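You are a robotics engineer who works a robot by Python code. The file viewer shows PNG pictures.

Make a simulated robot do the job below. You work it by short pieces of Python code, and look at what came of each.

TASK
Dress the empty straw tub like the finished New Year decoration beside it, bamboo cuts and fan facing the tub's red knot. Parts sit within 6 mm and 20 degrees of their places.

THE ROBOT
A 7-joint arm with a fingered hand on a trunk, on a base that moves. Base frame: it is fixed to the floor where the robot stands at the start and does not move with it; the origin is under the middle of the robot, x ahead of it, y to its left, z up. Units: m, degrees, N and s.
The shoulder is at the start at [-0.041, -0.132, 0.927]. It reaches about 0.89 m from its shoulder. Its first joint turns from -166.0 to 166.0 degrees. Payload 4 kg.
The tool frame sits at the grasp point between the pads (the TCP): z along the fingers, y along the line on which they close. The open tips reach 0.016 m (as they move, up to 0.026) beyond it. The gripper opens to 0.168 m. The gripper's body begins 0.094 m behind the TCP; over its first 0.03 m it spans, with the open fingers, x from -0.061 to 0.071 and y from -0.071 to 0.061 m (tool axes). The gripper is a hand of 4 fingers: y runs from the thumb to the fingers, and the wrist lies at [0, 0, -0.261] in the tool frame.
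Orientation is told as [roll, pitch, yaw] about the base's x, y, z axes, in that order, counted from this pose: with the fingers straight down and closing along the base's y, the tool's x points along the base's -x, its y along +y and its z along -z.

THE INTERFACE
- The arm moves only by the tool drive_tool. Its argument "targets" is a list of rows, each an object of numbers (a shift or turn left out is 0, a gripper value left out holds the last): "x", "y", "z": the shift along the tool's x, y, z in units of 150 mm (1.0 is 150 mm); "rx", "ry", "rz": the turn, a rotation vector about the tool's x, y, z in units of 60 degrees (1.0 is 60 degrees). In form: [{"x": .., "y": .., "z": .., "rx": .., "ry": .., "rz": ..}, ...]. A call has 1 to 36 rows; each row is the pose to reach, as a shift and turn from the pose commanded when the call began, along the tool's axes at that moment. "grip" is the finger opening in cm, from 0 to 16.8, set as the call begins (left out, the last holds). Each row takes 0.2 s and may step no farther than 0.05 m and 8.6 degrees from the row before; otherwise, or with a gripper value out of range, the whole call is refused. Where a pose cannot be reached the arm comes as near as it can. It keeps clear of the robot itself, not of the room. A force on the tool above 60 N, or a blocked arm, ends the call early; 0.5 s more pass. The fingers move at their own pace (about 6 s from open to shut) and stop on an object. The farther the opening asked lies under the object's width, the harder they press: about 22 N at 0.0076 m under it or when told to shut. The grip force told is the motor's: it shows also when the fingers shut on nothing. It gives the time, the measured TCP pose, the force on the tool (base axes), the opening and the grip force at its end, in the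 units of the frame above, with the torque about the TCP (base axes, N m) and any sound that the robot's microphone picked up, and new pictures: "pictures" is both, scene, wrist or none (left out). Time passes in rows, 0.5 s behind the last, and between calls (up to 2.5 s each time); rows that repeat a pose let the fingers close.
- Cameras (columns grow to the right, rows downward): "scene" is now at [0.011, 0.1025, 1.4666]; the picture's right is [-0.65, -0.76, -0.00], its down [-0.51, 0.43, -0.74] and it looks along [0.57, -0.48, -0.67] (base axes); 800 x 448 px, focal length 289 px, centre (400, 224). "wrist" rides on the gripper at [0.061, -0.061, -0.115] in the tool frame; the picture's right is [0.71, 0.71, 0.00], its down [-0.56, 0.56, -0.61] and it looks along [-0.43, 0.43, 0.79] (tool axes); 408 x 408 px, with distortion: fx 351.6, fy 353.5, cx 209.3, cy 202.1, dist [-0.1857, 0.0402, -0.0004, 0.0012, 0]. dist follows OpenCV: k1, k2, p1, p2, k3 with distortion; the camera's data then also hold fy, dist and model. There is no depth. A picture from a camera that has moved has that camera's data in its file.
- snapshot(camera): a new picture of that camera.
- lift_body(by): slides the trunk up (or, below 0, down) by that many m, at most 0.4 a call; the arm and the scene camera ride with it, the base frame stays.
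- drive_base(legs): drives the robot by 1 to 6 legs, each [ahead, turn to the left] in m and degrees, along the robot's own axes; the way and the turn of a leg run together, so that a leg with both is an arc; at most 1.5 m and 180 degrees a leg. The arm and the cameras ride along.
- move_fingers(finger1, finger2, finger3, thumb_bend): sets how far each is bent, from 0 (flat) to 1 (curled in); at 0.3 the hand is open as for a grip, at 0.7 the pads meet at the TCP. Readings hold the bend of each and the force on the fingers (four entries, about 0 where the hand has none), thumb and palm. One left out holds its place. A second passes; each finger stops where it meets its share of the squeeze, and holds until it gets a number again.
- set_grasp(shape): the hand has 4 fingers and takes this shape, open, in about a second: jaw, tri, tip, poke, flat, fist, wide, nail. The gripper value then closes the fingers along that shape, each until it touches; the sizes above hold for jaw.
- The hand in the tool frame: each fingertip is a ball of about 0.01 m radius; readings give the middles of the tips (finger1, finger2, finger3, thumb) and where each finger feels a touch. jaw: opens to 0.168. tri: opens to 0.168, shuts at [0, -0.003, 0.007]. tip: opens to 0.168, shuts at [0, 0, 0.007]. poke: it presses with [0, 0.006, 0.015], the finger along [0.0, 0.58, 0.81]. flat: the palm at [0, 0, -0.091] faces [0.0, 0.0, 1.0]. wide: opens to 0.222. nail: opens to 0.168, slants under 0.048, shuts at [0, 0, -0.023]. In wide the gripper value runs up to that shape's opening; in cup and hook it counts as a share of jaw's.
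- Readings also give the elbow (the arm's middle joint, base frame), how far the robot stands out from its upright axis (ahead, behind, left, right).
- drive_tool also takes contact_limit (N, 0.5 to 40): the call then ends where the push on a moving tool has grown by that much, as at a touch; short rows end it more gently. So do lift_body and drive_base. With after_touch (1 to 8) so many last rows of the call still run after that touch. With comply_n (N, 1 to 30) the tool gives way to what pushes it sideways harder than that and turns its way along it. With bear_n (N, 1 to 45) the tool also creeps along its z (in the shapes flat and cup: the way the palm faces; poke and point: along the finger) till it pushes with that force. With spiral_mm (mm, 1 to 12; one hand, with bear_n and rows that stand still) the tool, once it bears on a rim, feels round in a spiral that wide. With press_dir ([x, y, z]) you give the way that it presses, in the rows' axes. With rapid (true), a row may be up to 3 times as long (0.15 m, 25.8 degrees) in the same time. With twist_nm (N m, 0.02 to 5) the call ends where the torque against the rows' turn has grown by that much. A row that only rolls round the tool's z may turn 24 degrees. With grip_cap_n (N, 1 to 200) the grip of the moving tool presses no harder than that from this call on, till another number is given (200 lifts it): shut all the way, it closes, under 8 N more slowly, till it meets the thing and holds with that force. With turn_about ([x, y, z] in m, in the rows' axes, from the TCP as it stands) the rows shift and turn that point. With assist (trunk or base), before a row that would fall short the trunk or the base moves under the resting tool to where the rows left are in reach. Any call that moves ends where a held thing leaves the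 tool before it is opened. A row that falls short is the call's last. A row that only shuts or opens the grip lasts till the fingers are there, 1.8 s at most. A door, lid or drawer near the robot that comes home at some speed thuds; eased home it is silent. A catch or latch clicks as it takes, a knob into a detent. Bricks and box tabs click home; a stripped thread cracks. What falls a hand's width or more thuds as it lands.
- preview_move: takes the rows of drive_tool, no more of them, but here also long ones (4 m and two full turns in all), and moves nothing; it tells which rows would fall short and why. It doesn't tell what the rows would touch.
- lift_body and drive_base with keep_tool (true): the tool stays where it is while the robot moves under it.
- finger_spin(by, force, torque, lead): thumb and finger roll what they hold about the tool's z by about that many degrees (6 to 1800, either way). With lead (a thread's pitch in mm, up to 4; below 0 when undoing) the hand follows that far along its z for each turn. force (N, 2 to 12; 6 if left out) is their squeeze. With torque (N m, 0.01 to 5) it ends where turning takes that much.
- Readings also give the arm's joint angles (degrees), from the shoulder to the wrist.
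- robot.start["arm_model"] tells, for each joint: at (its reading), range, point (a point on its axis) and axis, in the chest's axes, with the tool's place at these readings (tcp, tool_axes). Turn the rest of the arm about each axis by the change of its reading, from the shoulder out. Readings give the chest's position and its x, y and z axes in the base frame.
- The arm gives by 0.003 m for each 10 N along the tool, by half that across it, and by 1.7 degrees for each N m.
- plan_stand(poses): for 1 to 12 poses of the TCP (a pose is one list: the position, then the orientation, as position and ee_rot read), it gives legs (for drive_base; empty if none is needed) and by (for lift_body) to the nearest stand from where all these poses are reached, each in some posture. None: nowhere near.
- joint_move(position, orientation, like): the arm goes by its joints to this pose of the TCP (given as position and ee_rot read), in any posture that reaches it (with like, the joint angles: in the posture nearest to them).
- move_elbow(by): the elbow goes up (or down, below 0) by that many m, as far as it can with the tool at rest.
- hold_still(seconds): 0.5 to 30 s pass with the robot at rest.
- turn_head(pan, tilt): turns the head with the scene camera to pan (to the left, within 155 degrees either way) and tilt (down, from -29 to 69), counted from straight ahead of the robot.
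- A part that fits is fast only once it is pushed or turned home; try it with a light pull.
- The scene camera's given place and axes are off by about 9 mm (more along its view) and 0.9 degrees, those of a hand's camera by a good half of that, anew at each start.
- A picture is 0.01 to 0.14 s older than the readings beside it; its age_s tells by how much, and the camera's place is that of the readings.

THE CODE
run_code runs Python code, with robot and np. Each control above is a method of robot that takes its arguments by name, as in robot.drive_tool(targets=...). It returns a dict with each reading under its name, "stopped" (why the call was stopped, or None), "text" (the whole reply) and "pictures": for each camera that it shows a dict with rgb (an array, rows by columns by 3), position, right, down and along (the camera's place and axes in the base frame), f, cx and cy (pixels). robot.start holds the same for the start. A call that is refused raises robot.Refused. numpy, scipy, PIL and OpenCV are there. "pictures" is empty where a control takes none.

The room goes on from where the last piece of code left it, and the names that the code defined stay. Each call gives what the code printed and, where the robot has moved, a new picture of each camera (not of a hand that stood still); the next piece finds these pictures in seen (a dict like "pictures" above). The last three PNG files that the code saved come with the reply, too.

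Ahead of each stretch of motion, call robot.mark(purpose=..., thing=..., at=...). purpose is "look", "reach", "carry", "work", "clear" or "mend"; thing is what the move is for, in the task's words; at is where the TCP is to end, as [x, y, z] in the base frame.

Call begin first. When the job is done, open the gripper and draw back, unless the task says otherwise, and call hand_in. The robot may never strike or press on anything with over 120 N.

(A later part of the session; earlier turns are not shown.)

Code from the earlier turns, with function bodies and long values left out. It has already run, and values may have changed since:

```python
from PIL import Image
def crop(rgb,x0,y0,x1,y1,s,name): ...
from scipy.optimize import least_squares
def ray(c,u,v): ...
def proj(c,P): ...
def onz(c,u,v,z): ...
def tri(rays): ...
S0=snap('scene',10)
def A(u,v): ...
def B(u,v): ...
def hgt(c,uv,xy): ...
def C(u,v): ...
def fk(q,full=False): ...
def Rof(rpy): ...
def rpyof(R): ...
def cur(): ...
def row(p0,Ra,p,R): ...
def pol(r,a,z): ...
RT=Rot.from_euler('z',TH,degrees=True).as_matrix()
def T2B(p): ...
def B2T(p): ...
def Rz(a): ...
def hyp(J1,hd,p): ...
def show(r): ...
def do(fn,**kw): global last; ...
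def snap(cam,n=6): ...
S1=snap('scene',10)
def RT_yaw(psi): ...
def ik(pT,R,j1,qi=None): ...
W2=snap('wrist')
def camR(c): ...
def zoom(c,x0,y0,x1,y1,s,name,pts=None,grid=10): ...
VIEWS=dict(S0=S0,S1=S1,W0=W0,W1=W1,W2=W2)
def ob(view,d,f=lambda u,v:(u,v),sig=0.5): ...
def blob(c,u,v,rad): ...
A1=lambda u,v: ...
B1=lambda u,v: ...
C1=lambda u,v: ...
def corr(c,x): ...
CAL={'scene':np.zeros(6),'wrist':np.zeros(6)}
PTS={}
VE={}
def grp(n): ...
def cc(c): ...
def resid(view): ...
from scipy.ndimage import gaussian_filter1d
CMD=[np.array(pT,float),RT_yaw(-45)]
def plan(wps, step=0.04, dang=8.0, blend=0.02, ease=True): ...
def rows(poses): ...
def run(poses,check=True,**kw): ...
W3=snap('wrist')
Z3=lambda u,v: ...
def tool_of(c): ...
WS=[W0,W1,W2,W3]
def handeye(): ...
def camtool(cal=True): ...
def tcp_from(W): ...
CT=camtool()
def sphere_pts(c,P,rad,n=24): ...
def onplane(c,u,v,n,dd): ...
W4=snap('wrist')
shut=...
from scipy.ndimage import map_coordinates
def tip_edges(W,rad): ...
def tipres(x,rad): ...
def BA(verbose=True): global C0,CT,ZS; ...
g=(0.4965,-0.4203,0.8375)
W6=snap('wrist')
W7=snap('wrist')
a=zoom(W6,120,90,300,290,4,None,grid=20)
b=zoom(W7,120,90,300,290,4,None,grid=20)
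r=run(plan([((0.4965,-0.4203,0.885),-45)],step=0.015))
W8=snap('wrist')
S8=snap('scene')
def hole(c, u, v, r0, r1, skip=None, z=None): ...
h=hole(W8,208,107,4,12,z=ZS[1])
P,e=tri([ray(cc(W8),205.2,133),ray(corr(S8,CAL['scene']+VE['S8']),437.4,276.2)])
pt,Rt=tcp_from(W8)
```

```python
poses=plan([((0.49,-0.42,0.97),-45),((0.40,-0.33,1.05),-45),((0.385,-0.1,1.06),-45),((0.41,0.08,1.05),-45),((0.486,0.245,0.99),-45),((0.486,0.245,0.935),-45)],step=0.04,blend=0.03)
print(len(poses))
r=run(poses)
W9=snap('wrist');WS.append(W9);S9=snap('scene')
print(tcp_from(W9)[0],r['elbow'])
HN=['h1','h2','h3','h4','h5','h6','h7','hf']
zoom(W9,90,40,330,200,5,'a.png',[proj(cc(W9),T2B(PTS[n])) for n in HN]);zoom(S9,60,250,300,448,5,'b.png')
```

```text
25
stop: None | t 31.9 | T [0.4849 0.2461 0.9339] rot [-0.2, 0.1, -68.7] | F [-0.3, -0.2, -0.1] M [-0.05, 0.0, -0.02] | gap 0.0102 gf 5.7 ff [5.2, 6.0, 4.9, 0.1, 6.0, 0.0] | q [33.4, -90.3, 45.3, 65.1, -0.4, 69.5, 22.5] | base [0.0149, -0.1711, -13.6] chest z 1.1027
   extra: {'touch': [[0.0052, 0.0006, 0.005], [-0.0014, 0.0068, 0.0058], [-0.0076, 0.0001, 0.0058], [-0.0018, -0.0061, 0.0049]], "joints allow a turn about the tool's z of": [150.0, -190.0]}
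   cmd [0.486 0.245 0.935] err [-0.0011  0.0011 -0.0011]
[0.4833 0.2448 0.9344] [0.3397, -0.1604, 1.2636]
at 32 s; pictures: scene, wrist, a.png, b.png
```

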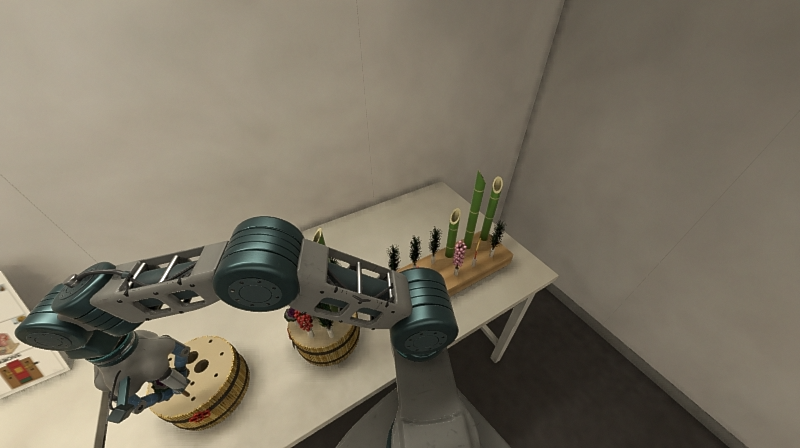

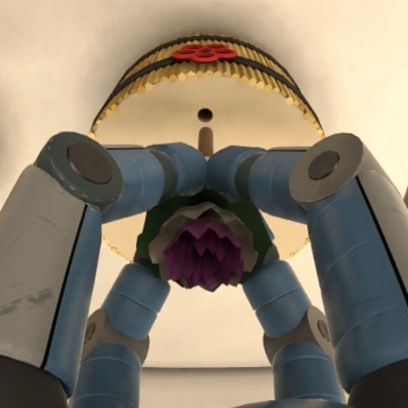

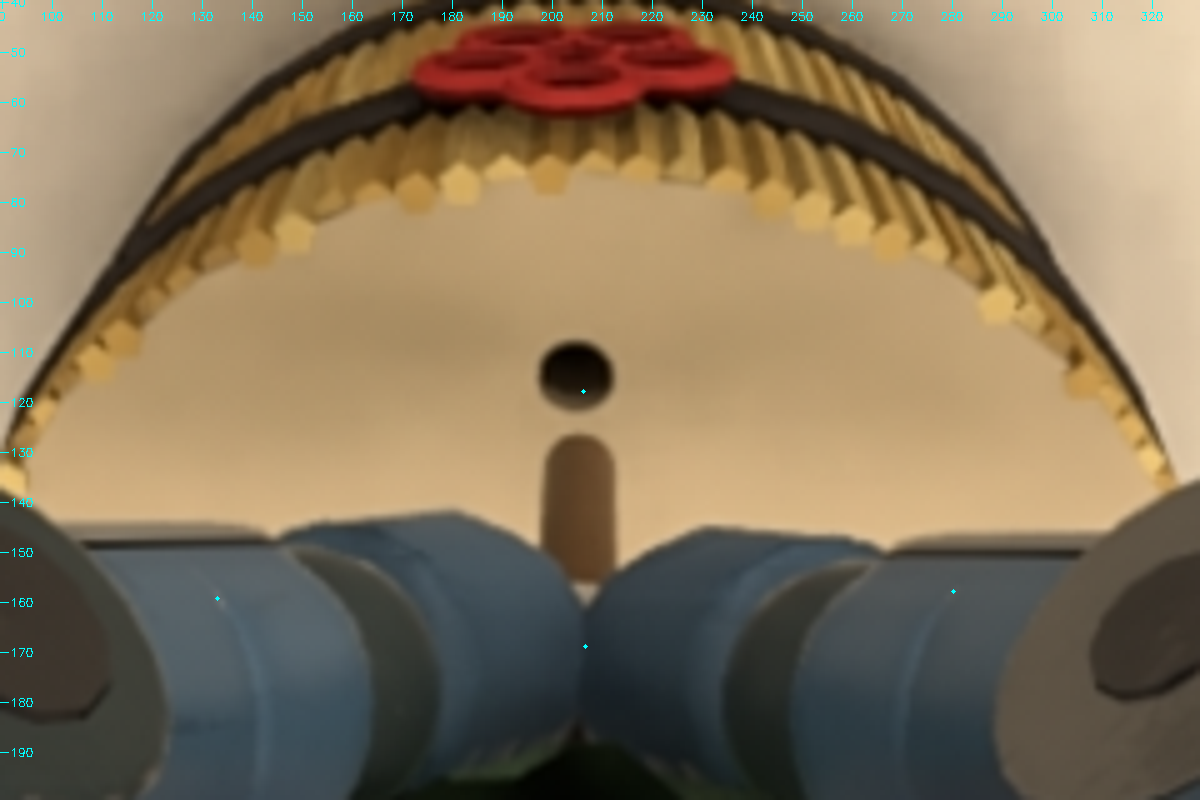

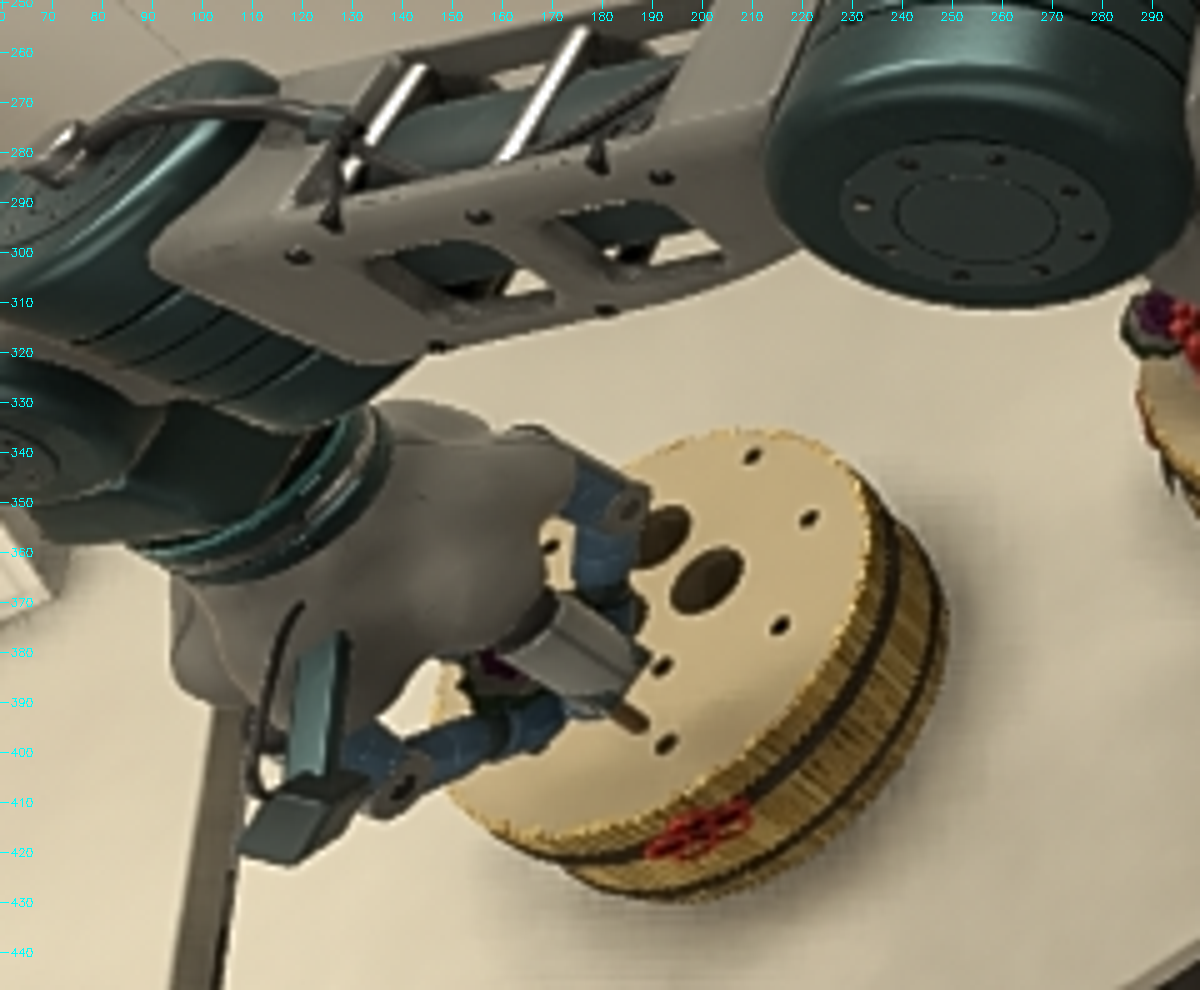

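```python
VIEWS.update(W9=W9,S9=S9)
h=hole(W9,204.8,114.7,4,11,z=ZS[0]);print(h)
ob('W9',dict(h4=h[0]),sig=0.3)
ob('S9',{n:blob(S9,*proj(cc(S9),T2B(PTS[n])),3.3) for n in('h1','h2','h3','h4')},sig=0.15)
BA()
def cv(n): return corr(VIEWS[n],CAL[VIEWS[n]['cam']]+VE[n])
P,e=tri([ray(cv('W9'),205.2,133),ray(cv('S9'),187.2,394.6)]);print(B2T(P),e,PTS['h4'])
pt,Rt=tcp_from(W9);print(pt,Rt.T@(P-T2B(pt)))
zoom(S9,172,378,204,408,28,'a.png',[proj(cv('S9'),P),proj(cv('S9'),T2B(PTS['h4']))],grid=5)
```

```text
((np.float64(204.68678505642464), np.float64(114.89317985900996)), np.float64(0.004484742832901309), array([0.4858, 0.243 , 0.8457]), np.float64(0.0324746071067865))
cal {'scene': array([-0.0032,  0.0087,  0.0094, -0.0119, -0.0069,  0.002 ]), 'wrist': array([-0.0001, -0.0018,  0.0076,  0.008 ,  0.0021, -0.0004])} sd [0.0025 0.0033 0.0015 0.0038 0.0025 0.002  0.0003 0.0003 0.0006 0.0014
 0.0015 0.0014] Z [0.8455 0.7865 0.8184] [0.0015 0.0012 0.0014] tip r 0.009744171710908332 cam in tool [ 0.0592 -0.0584 -0.1093]
{'S0': 0.57, 'S1': 0.39, 'S8': 0.18, 'S9': 0.22, 'W1': 0.51, 'W2': 0.37, 'W3': 0.25, 'W4': 0.73, 'W6': 0.3, 'W8': 0.2, 'W9': 0.09}
b_berry [ 0.4966 -0.3454  0.7865]; b_fan [ 0.4978 -0.5706  0.7865]; b_kale [ 0.4975 -0.4201  0.7865]; b_p2 [ 0.5762 -0.3849  0.7865]; b_p3 [ 0.5766 -0.4596  0.7865]; b_p4 [ 0.4985 -0.6508  0.7865]; b_plum [ 0.4974 -0.4944  0.7865]; c1 [ 0.6095 -0.2744  0.7865]; c2 [ 0.4606 -0.2765  0.7865]; c2b [ 0.4605 -0.2772  0.7411]; c3 [ 0.4642 -0.7227  0.7865]; h1 [0.6106 0.1999 0.8455]; h2 [0.5618 0.1784 0.8455]; h3 [0.5148 0.1952 0.8455]; h4 [0.4862 0.2431 0.8455]; h5 [0.5139 0.2913 0.8455]; h6 [0.5609 0.3085 0.8455]; h7 [0.6099 0.2879 0.8455]; hf [0.5224 0.2434 0.8455]; kale [ 0.4964 -0.4202  0.8364]; t_berry [ 0.4969 -0.3444  0.8184]; t_fan [ 0.4995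 -0.57    0.8184]; t_p1 [ 0.5777 -0.309   0.8185]; t_p2 [ 0.5778 -0.3845  0.8184]; t_p3 [ 0.5785 -0.4596  0.8184]; t_p4 [ 0.5    -0.6506  0.8184]; t_plum [ 0.4993 -0.4951  0.8184]; 
[0.487  0.2436 0.8685] [6.075009111910797e-05, 6.0750091119050835e-05] [0.4862 0.2431 0.8455]
[0.4833 0.2448 0.9344] [-0.0036  0.0018  0.0659]
at 32 s; pictures: a.png
```

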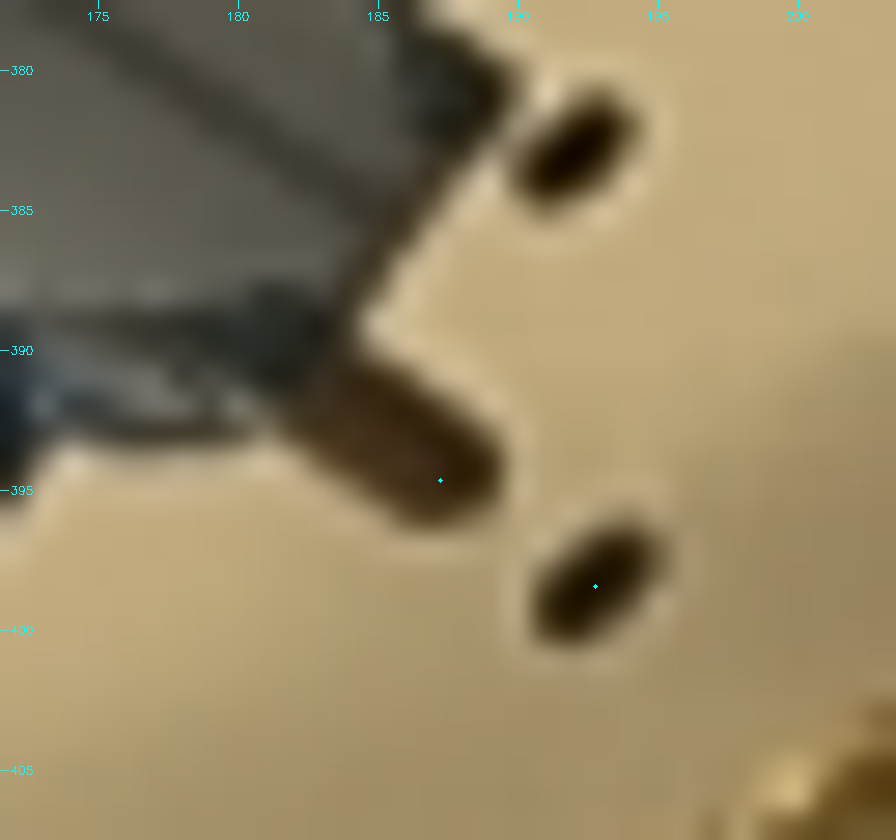

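```python
c=CMD[0].copy()
poses=plan([(c+[-.0008,-.0005,-.015],-45),(c+[-.0008,-.0005,-.028],-45),(c+[0.0002,-.0005,-.060],-45)],step=0.005,blend=0.002,ease=False)
r=run(poses,contact_limit=4)
W10=snap('wrist');S10=snap('scene');print(tcp_from(W10)[0])
zoom(W10,160,100,260,200,8,'a.png')
```

```text
stop: stopped in row 13: the force on the tool changed by as much as was asked; the commanded pose now lies on the row's line, as far along as the tool got | t 35.3 | T [0.4845 0.2448 0.8766] rot [0.0, 0.2, -68.6] | F [-2.1, 2.3, 0.7] M [0.04, 0.05, 0.05] | gap 0.01 gf 8.0 ff [7.3, 7.8, 6.7, 0.0, 9.0, 0.1] | q [34.2, -91.0, 50.4, 68.1, -0.6, 61.5, 22.4] | base [0.0149, -0.1711, -13.6] chest z 1.1026
   extra: {'touch': [[0.0048, -0.001, 0.0064], [-0.0001, 0.0067, 0.0065], [-0.0075, -0.0006, 0.0052], [0.0001, -0.0061, 0.006]], "joints allow a turn about the tool's z of": [150.0, -190.0], 'stopped in row 13': "the force on the tool changed by as much as was asked; the commanded pose now lies on the row's line, as far along as the tool got"}
   (cmd reset from reading)
   cmd [0.4845 0.2448 0.8766] err [0. 0. 0.]
[0.4834 0.2448 0.8771]
at 35 s; pictures: scene, wrist, a.png
```

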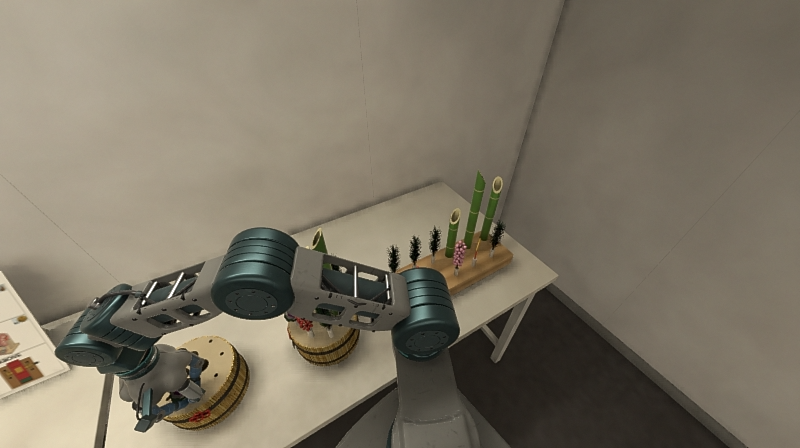

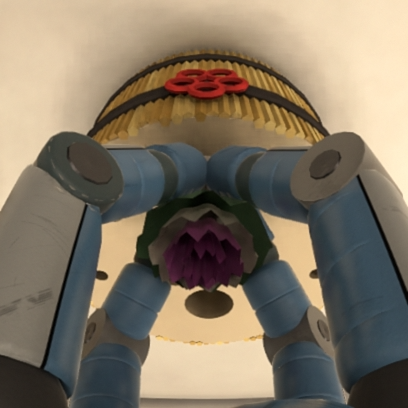

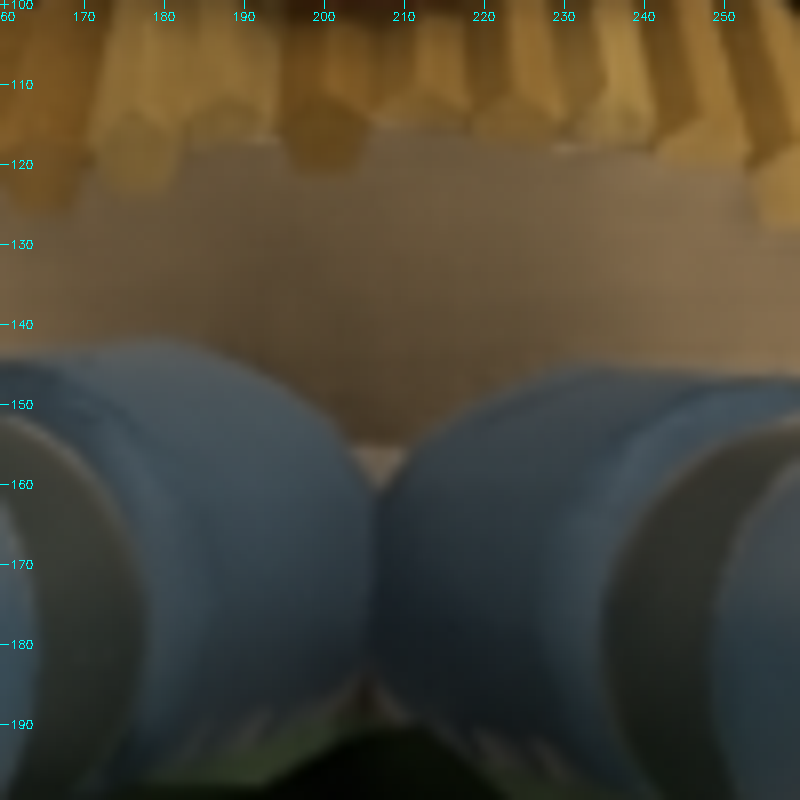

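```python
c=CMD[0].copy()
robot.mark(purpose='clear',thing='ornamental kale',at=T2B(c+[0,0,.11]).tolist())
r=run([tuple(CMD)]+plan([(c+[0.001,-0.001,.11],-45)],step=0.03),grip=6.2,grip_cap_n=200)
W11=snap('wrist');WS.append(W11);S11=snap('scene')
zoom(W11,90,20,330,240,5,'a.png',[proj(cc(W11),T2B(PTS[n])) for n in HN]);zoom(W8,220,120,408,408,4,'b.png')
```

```text
stop: None | t 37.9 | T [0.4848 0.2423 0.9864] rot [0.0, 0.2, -68.7] | F [0.1, 0.0, -0.3] M [0.01, 0.05, -0.01] | gap 0.0618 gf 0.1 ff [0.1, 0.0, 0.0, 0.0, 0.1, 0.0] | q [29.9, -86.5, 39.0, 65.4, -0.6, 75.4, 22.5] | base [0.0149, -0.1711, -13.5] chest z 1.1026
   extra: {"joints allow a turn about the tool's z of": [150.0, -190.0]}
   cmd [0.4855 0.2438 0.9866] err [-0.0007 -0.0015 -0.0002]
at 38 s; pictures: scene, wrist, a.png, b.png
```

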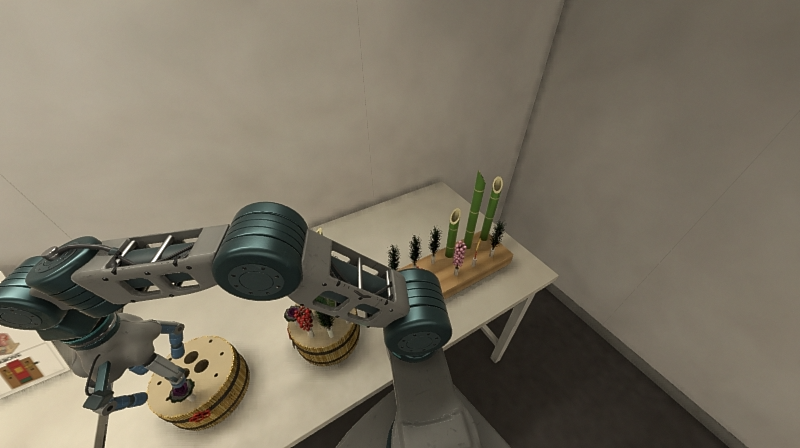

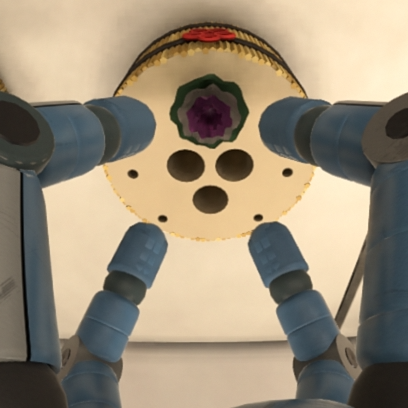

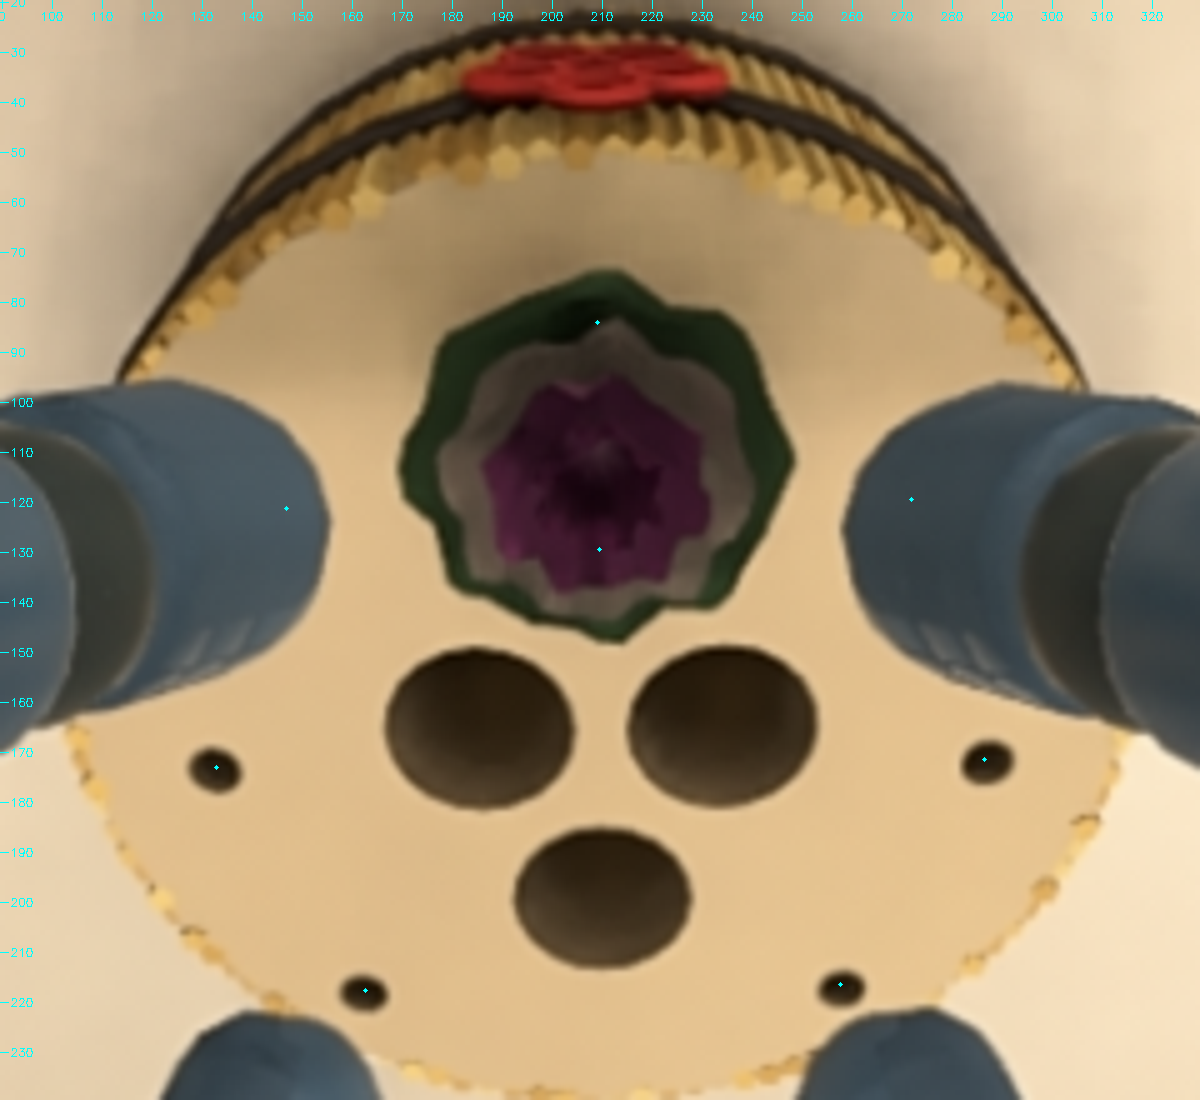

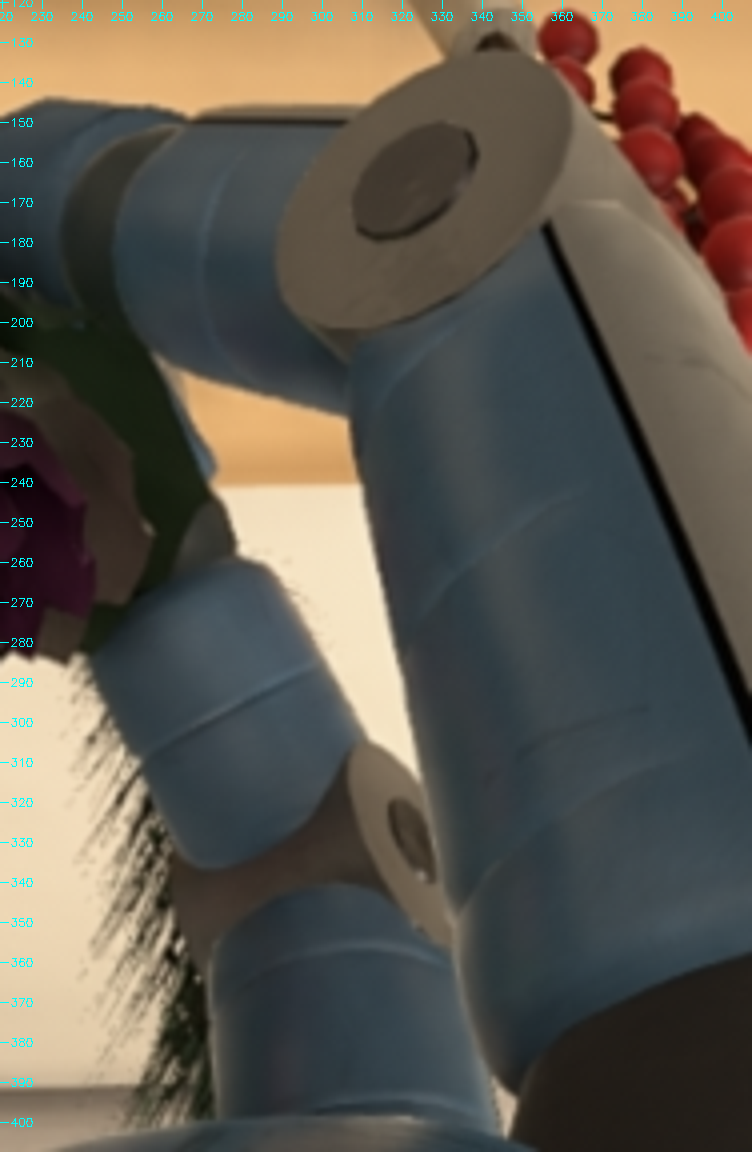

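```python
VIEWS['W11']=W11
for n,uv,r0,r1 in [('h2',(132.6,173.6),2,8),('h6',(287,172),2,8),('h1',(162.4,218),2,6.5),('h7',(258,217),2,6.5),('hs',(185.5,165),12,23),('hm',(234,164.7),12,23),('ht',(210,199),10,22)]:
    h=hole(W11,*uv,r0,r1,z=ZS[0]);print(n,h[1:]);ob('W11',{n:h[0]},sig=0.3)
BA()
# knuckles: near finger1 hub (y=-w) and far finger2 hub (x=+w)
for nm,near,far in [('gap9',(323,170),(322.5,329)),('gap36',(362,148),(339,343)),('gap59',(398,125),(347.5,356))]:
    f=least_squares(lambda x:np.r_[proj(CT,[x[0],-x[2],x[1]])-near,proj(CT,[x[2],x[0],x[1]])-far],[.06,-.04,.011]);print(nm,f.x,f.fun)
# fan
for z in(.88,.885,.89,.895):
    a,b=[B2T(onz(cv('W2'),*uv,z)) for uv in[(138.3,165),(100.3,191.3)]];print(z,(a+b)/2,np.linalg.norm(a-b),np.degrees(np.arctan2(*(b-a)[1::-1])))
print('fan top',hgt(cv('W2'),(120.5,181.5),T2B((.5,-.570,0))),'sun',hgt(cv('W2'),(118,175),T2B((.4985,-.571,0))),'blade foot',hgt(cv('W2'),(124,163),T2B((.499,-.570,0))))
for n,uv in dict(t_plum=(191,197),t_berry=(343,181),t_p2=(298,266),t_p3=(229,268)).items(): print(n,hgt(cv('W2'),uv,T2B(PTS[n])))
zoom(W2,125,165,200,325,7,'a.png')
a=zoom(S0,525,120,605,195,10,None);b=zoom(S1,440,163,510,238,10,None);Image.fromarray(np.hstack([a,b])).save('b.png')
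```

```text
h2 (np.float64(0.00435877927683299), array([0.5626, 0.1783, 0.8455]), np.float64(0.04840122958296419))
h6 (np.float64(0.004340101092502664), array([0.5619, 0.3092, 0.8455]), np.float64(0.042282715639509284))
h1 (np.float64(0.004218069845670265), array([0.6117, 0.1997, 0.8455]), np.float64(0.049258438644874704))
h7 (np.float64(0.004197485560193588), array([0.6113, 0.2884, 0.8455]), np.float64(0.055880253635246825))
hs (np.float64(0.01569983858827114), array([0.5554, 0.2236, 0.8455]), np.float64(0.041112707384896585))
hm (np.float64(0.015717711942409087), array([0.5551, 0.2639, 0.8455]), np.float64(0.04466483651645488))
ht (np.float64(0.01568349225798042), array([0.5904, 0.244 , 0.8455]), np.float64(0.05758572043552437))
cal {'scene': array([-0.002 ,  0.0089,  0.0084, -0.0112, -0.008 ,  0.0031]), 'wrist': array([-0.0001, -0.0019,  0.0075,  0.0074,  0.0025, -0.0002])} sd [0.0021 0.003  0.0013 0.0034 0.0021 0.0016 0.0002 0.0003 0.0006 0.0013
 0.0014 0.0013] Z [0.8468 0.7869 0.819 ] [0.0011 0.0011 0.0013] tip r 0.009753008120674126 cam in tool [ 0.0592 -0.0585 -0.1092]
{'S0': 0.58, 'S1': 0.4, 'S8': 0.16, 'S9': 0.17, 'W1': 0.52, 'W11': 0.15, 'W2': 0.37, 'W3': 0.25, 'W4': 0.75, 'W6': 0.25, 'W8': 0.21, 'W9': 0.19}
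b_berry [ 0.4964 -0.3453  0.787 ]; b_fan [ 0.4977 -0.5704  0.7869]; b_kale [ 0.4973 -0.42    0.787 ]; b_p2 [ 0.576  -0.3848  0.7869]; b_p3 [ 0.5764 -0.4594  0.7869]; b_p4 [ 0.4983 -0.6505  0.7869]; b_plum [ 0.4972 -0.4942  0.787 ]; c1 [ 0.6094 -0.2743  0.7869]; c2 [ 0.4605 -0.2766  0.7869]; c2b [ 0.4605 -0.2771  0.7415]; c3 [ 0.4638 -0.7222  0.7869]; h1 [0.6104 0.2    0.8468]; h2 [0.5616 0.1786 0.8467]; h3 [0.5145 0.1954 0.8468]; h4 [0.4859 0.2433 0.8468]; h5 [0.5137 0.2915 0.8468]; h6 [0.5609 0.3088 0.8468]; h7 [0.61   0.2882 0.8467]; hf [0.5222 0.2436 0.8467]; hm [0.5542 0.2638 0.8468]; hs [0.5544 0.2237 0.8468]; ht [0.5893 0.244  0.8468]; kale [ 0.4962 -0.4201  0.8368]; t_berry [ 0.4967 -0.3444  0.819 ]; t_fan [ 0.4992 -0.5697  0.819 ]; t_p1 [ 0.5774 -0.309   0.819 ]; t_p2 [ 0.5775 -0.3844  0.819 ]; t_p3 [ 0.5782 -0.4594  0.819 ]; t_p4 [ 0.4997 -0.6503  0.8189]; t_plum [ 0.4991 -0.4949  0.819 ]; 
gap9 [ 0.0478 -0.0416  0.0101] [-0.8718 -1.2011 -1.3067  1.909 ]
gap36 [ 0.0577 -0.0441  0.0104] [-1.0151 -1.3928 -1.64    2.4574]
gap59 [ 0.0666 -0.045   0.0098] [ 0.1803  0.2456  0.3062 -0.4694]
0.88 [ 0.5045 -0.5723  0.88  ] 0.05524120830567624 -54.90054148391458
0.885 [ 0.5012 -0.5707  0.885 ] 0.05431666649224355 -54.90054148391457
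0.89 [ 0.4979 -0.5692  0.89  ] 0.053392124678811013 -54.90054148391454
0.895 [ 0.4946 -0.5676  0.895 ] 0.05246758286537839 -54.900541483914424
fan top (np.float64(0.8905461876964571), np.float64(0.00260551672581634)) sun (np.float64(0.8828832633072117), np.float64(0.00041932597673820883)) blade foot (np.float64(0.8584962701381231), np.float64(7.75243618057213e-05))
t_plum (np.float64(0.9198393798351736), np.float64(0.0007949562648856664))
t_berry (np.float64(0.8958567267402039), np.float64(0.0017554711138474085))
t_p2 (np.float64(0.9333901985213497), np.float64(0.0026287493901390154))
t_p3 (np.float64(0.9349084915688839), np.float64(0.000403090116109228))
at 38 s; pictures: a.png, b.png
```

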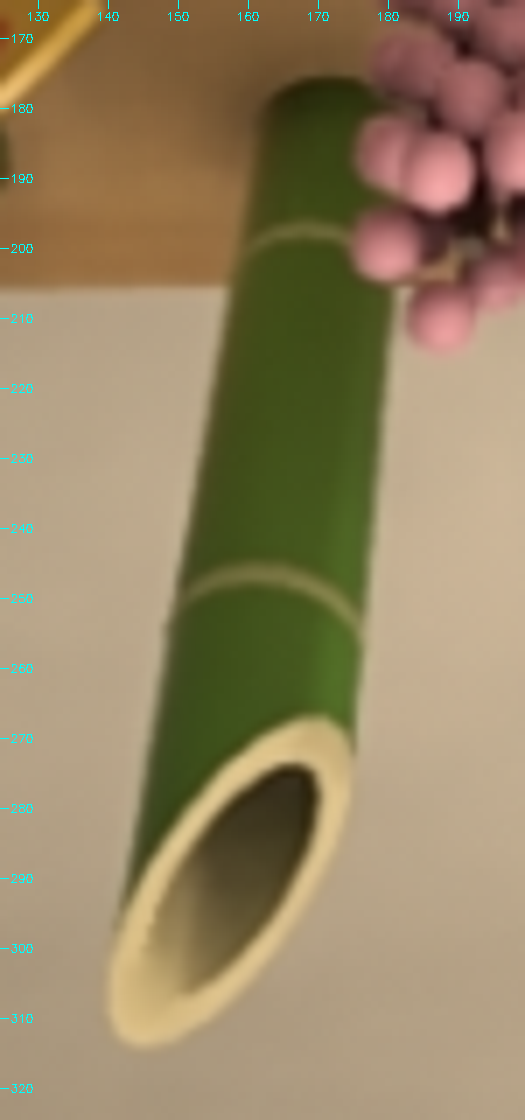

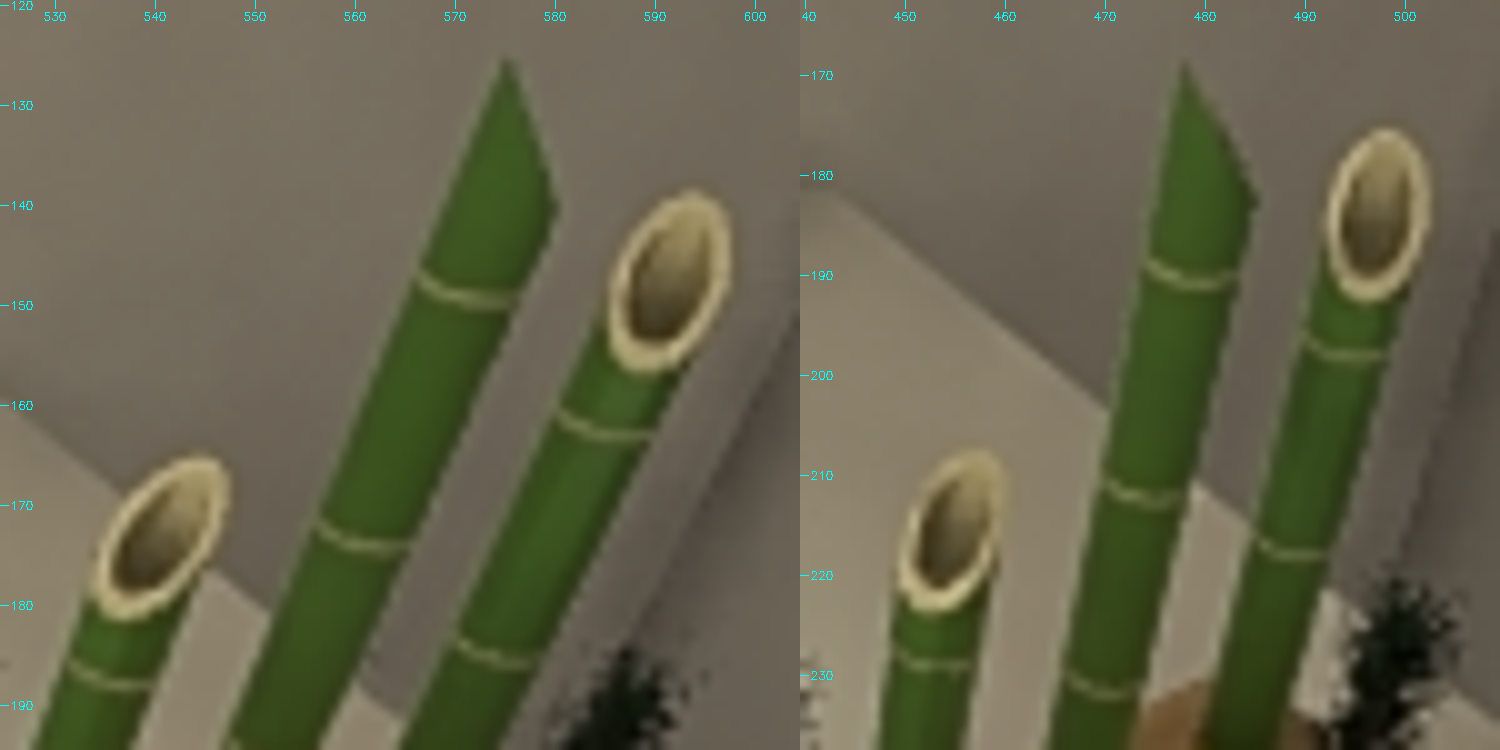

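```python
import matplotlib
matplotlib.__version__
```

```text
Traceback (most recent call last):
  File "code27", line 1, in <module>
    import matplotlib
ModuleNotFoundError: No module named 'matplotlib'
at 38 s; pictures: none, as the robot has not moved
```

```python
ZR=ZS[1];ZT=ZS[0]
def cutring(x,rad,n=180):
    # x: n,t,z of the cut's middle, azimuth it faces (deg), slope
    a=np.linspace(0,2*np.pi,n,endpoint=False)
    return np.stack([x[0]+rad*np.cos(a),x[1]+rad*np.sin(a),x[2]-x[4]*rad*np.cos(a-np.radians(x[3]))],1)@RT.T
def ringres(x,rad,obs):
    out=[]
    for c,uv in obs:
        q=proj(c,cutring(x,rad,720));out.append(np.linalg.norm(np.array(uv)[:,None]-q[None],axis=2).min(1))
    return np.concatenate(out)
f7=lambda L:[(125+u/7-.5,165+v/7-.5) for u,v in L]
fa=lambda L:[(525+u/10-.5,120+v/10-.5) for u,v in L];fb=lambda L:[(440+(u-800)/10-.5,163+v/10-.5) for u,v in L]
o_s=[(cv('W2'),f7([(315,717),(350,745),(352,800),(325,875),(280,945),(220,1010),(150,1047),(112,1020),(112,960),(145,875),(195,800),(255,742)])),(cv('S0'),fa([(205,458),(229,490),(212,555),(170,603),(130,620),(93,580),(110,525),(155,477)])),(cv('S1'),fb([(978,451),(1006,490),(998,550),(965,598),(930,613),(899,565),(912,510),(942,470)]))]
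f=least_squares(lambda x:np.r_[ringres(x,x[5],o_s),(x[0]-.577)/.003,(x[1]+.535)/.003],[.577,-.535,.965,150,1.4,.015],x_scale=[.001,.001,.001,3,.05,.001]);print(f.x,np.std(f.fun));BS=f.x
o_m=[(cv('S0'),fa([(695,191),(731,235),(725,300),(695,352),(655,372),(610,320),(618,260),(650,212)])),(cv('S1'),fb([(1385,129),(1422,165),(1428,215),(1408,275),(1368,302),(1332,265),(1329,210),(1348,155)]))]
f=least_squares(lambda x:np.r_[ringres(np.r_[x,BS[4]],BS[5],o_m),(x[0]-.578)/.002],[.578,-.69,1.02,130],x_scale=[.001,.001,.001,3]);print(f.x,np.std(f.fun));BM=np.r_[f.x,BS[4:]]
for nm,uv in dict(s=(171.5,185),t=(114.5,186.5),m=(58,188)).items(): print(nm,B2T(onz(cv('W2'),*uv,ZR)))
def hand(p,psi,gap,gap13=None):
    R=RT.T@(RT_yaw(psi) if np.isscalar(psi) else psi);S=[]
    for i,d in enumerate([(1,0),(0,1),(-1,0),(0,-1)]):
        r=(gap13 if(gap13 is not None and i%2==0) else gap)/2+.0093
        k=np.interp(r,[.0093,.0137,.024,.039,.047,.093],[.044,.048,.0575,.0666,.069,.072]);d=np.array(d,float)
        a,b,c=np.r_[d*r,.0067],np.r_[d*k,-.044],np.r_[d*.047,-.10]
        S+=[np.r_[a+(b-a)*s,.0098+.0025*s] for s in np.linspace(0,1,10)]+[np.r_[b+(c-b)*s,.0123] for s in np.linspace(0,1,8)]
        S+=[np.r_[d*.042,-.115,.019],np.r_[d*.034,-.13,.019],np.r_[d*.03,-.106,.015]]
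        e=np.array([d[0]-d[1],d[0]+d[1]])*.7071;S+=[np.r_[e*.032,-.106,.015],np.r_[e*.015,-.106,.015]]
    S+=[[0,0,-.106,.015],[0,0,-.135,.043],[0,0,-.17,.035],[0,0,-.21,.042],[0,0,-.26,.055],[.062,-.062,-.118,.019],[.045,-.045,-.125,.012]]
    S=np.array(S,float);return S[:,:3]@R.T+p,S[:,3]
SZ=dict(pine=(.155,.018),plum=(.146,.018),berry=(.118,.018),kale=(.06,.022),bs=(BS[2]-ZR+.022,.015),bm=(BM[2]-ZR+.022,.015),bt=(BM[2]-ZR+.082,.015))
OB={}
def put(name,kind,xy,z,ang=0):
    if kind=='fan':
        d=np.array([np.cos(np.radians(ang)),np.sin(np.radians(ang))]);OB[name]=[(np.array(xy[:2])+d*s,z+.118-25*s*s,.003) for s in np.linspace(-.025,.025,11)]
    else: OB[name]=[(np.array(xy[:2]),z+SZ[kind][0],SZ[kind][1])]
for n in('p1','p2','p3','p4'): put(n,'pine',PTS['t_'+n],ZR)
put('plum','plum',PTS['t_plum'],ZR);put('berry','berry',PTS['t_berry'],ZR);put('fan','fan',PTS['t_fan'],ZR,-55);put('kale','kale',PTS['h4'],ZT)
put('bs','bs',BS,ZR);put('bm','bm',BM,ZR);put('bt','bt',(BS+BM)/2,ZR)
mp=B2T(onz(cv('S1'),*A1(982,603),ZT));mq=B2T(onz(cv('S1'),*A1(1068,533),ZT));mb=B2T(onz(cv('S1'),*A1(882,605),ZT));print(mp,mq,mb)
ang=np.degrees(np.arctan2(*(mq-mb)[1::-1])-np.arctan2(*(PTS['h1']-PTS['h3'])[1::-1]));print('model turned by',ang)
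M=lambda n:mp+Rz(ang)@(PTS[n]-PTS['h2'])
for n,k in dict(h1='pine',h2='pine',h6='pine',h7='pine',h3='berry',h5='plum',h4='kale',hs='bs',hm='bm',ht='bt').items(): put('M'+n,k,M(n),ZT)
def clear(p,psi,gap,gap13=None,skip=(),held=None):
    X,r=hand(np.array(p,float),psi,gap,gap13);best=(9,None)
    if held:
        R=RT.T@(RT_yaw(psi) if np.isscalar(psi) else psi)
        H=[(np.array(p)+R[:,2]*z,rr) for z0,z1,rr in held for z in np.arange(z0,z1+1e-6,.005)];X=np.vstack([X,[h[0] for h in H]]);r=np.r_[r,[h[1] for h in H]]
    for n,L in OB.items():
        if n in skip: continue
        for xy,top,rr in L:
            d=(np.hypot(np.linalg.norm(X[:,:2]-xy,axis=1),np.maximum(0,X[:,2]-(top-rr)))-rr-r).min()
            if d<best[0]: best=(round(float(d),4),n)
    return best
def pclear(poses,gap,gap13=None,skip=(),held=None):
    Q=[tuple(CMD)]+list(poses);out=[]
    for i in range(1,len(Q)):
        for s in(.33,.66,1): out.append(clear(Q[i-1][0]*(1-s)+Q[i][0]*s,Q[i][1],gap,gap13,skip,held)+(i,))
    return min(out)
print(M('ht'),M('hs'),SZ)
print('fan pick',clear((.4995,-.57,.889),-55,.02,.064,('fan',)),clear((.4995,-.57,.889),-55,.064,.064,('fan',)))
print('fan place',clear(PTS['hf']+[0,0,.102],-90,.02,.064,('fan',)))
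```

```text
[  0.5773  -0.5289   0.9642 111.4514   1.4786   0.015 ] 0.35568890132397646
[  0.5779  -0.6881   1.0252 143.771 ] 0.11181194984939331
s [ 0.5772 -0.5302  0.7869]
t [ 0.5789 -0.6093  0.7869]
m [ 0.5805 -0.6923  0.7869]
[ 0.4703 -0.0677  0.8468] [ 0.4841 -0.1204  0.8468] [ 0.4949 -0.0234  0.8468]
model turned by -99.179550224792
[ 0.5304 -0.1055  0.8468] [ 0.5159 -0.0678  0.8468] {'pine': (0.155, 0.018), 'plum': (0.146, 0.018), 'berry': (0.118, 0.018), 'kale': (0.06, 0.022), 'bs': (np.float64(0.19926493915514462), 0.015), 'bm': (np.float64(0.26028841065348307), 0.015), 'bt': (np.float64(0.32028841065348307), 0.015)}
fan pick (0.0085, 'bs') (-0.0045, 'bs')
fan place (0.0279, 'kale')
at 38 s; pictures: none, as the robot has not moved
```

```python
robot.mark(purpose='reach',thing='fan',at=T2B((.4995,-.57,.889)).tolist())
poses=plan([((0.42,0.12,1.05),-47),((0.385,-0.1,1.07),-50),((0.39,-0.40,1.06),-54),((0.44,-0.55,1.02),-55),((0.4995,-0.57,0.985),-55),((0.4995,-0.57,0.935),-55)],step=0.045,blend=0.025)
print(len(poses),pclear(poses,.02,.062))
r=do('move_fingers',finger2=0.652,thumb_bend=0.652);print(r['fingertips'])
assert pclear(poses,.02,.062)[0]>0.004
r=run(poses);print(r['fingertips'])
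W12=snap('wrist');WS.append(W12);S12=snap('scene');print(tcp_from(W12)[0])
zoom(W12,140,60,280,220,7,'a.png');zoom(S12,430,180,540,300,8,'b.png')
```

```text
24 (0.0094, 'bs', 24)
stop: None | t 39.2 | T [0.4849 0.2425 0.986 ] rot [0.1, -0.1, -68.4] | F [-0.5, 0.6, -0.5] M [0.02, -0.03, -0.02] | gap 0.03 gf 0.1 ff [0.1, 0.1, 0.0, 0.1, 0.1, 0.1] | q [29.7, -86.7, 39.1, 65.4, 0.5, 75.5, 21.4] | base [0.0149, -0.1711, -13.6] chest z 1.1027
   extra: {'mean force': [-0.01, 0.07, -0.21]}
[[0.0402, -0.0001, 0.0053], [-0.0001, 0.0222, 0.0075], [-0.0399, 0.0003, 0.0064], [0.0002, -0.0194, 0.0077]]
stop: None | t 44.4 | T [ 0.5025 -0.5711  0.935 ] rot [-0.1, -0.2, -78.3] | F [0.5, -0.2, 0.0] M [0.04, -0.03, 0.02] | gap 0.03 gf 0.0 ff [0.0, 0.0, 0.0, 0.0, 0.0, 0.0] | q [96.6, -49.9, 32.3, 86.8, 0.4, 60.7, -72.2] | base [0.0149, -0.1711, -13.6] chest z 1.1028
   extra: {"joints allow a turn about the tool's z of": [250.0, -100.0]}
   cmd [ 0.4995 -0.57    0.935 ] err [ 0.003  -0.0011 -0.    ]
[[0.0402, -0.0001, 0.0053], [-0.0005, 0.0203, 0.0068], [-0.0399, 0.0003, 0.0064], [0.0002, -0.0194, 0.0077]]
[ 0.5019 -0.5712  0.936 ]
at 44 s; pictures: scene, wrist, a.png, b.png
```

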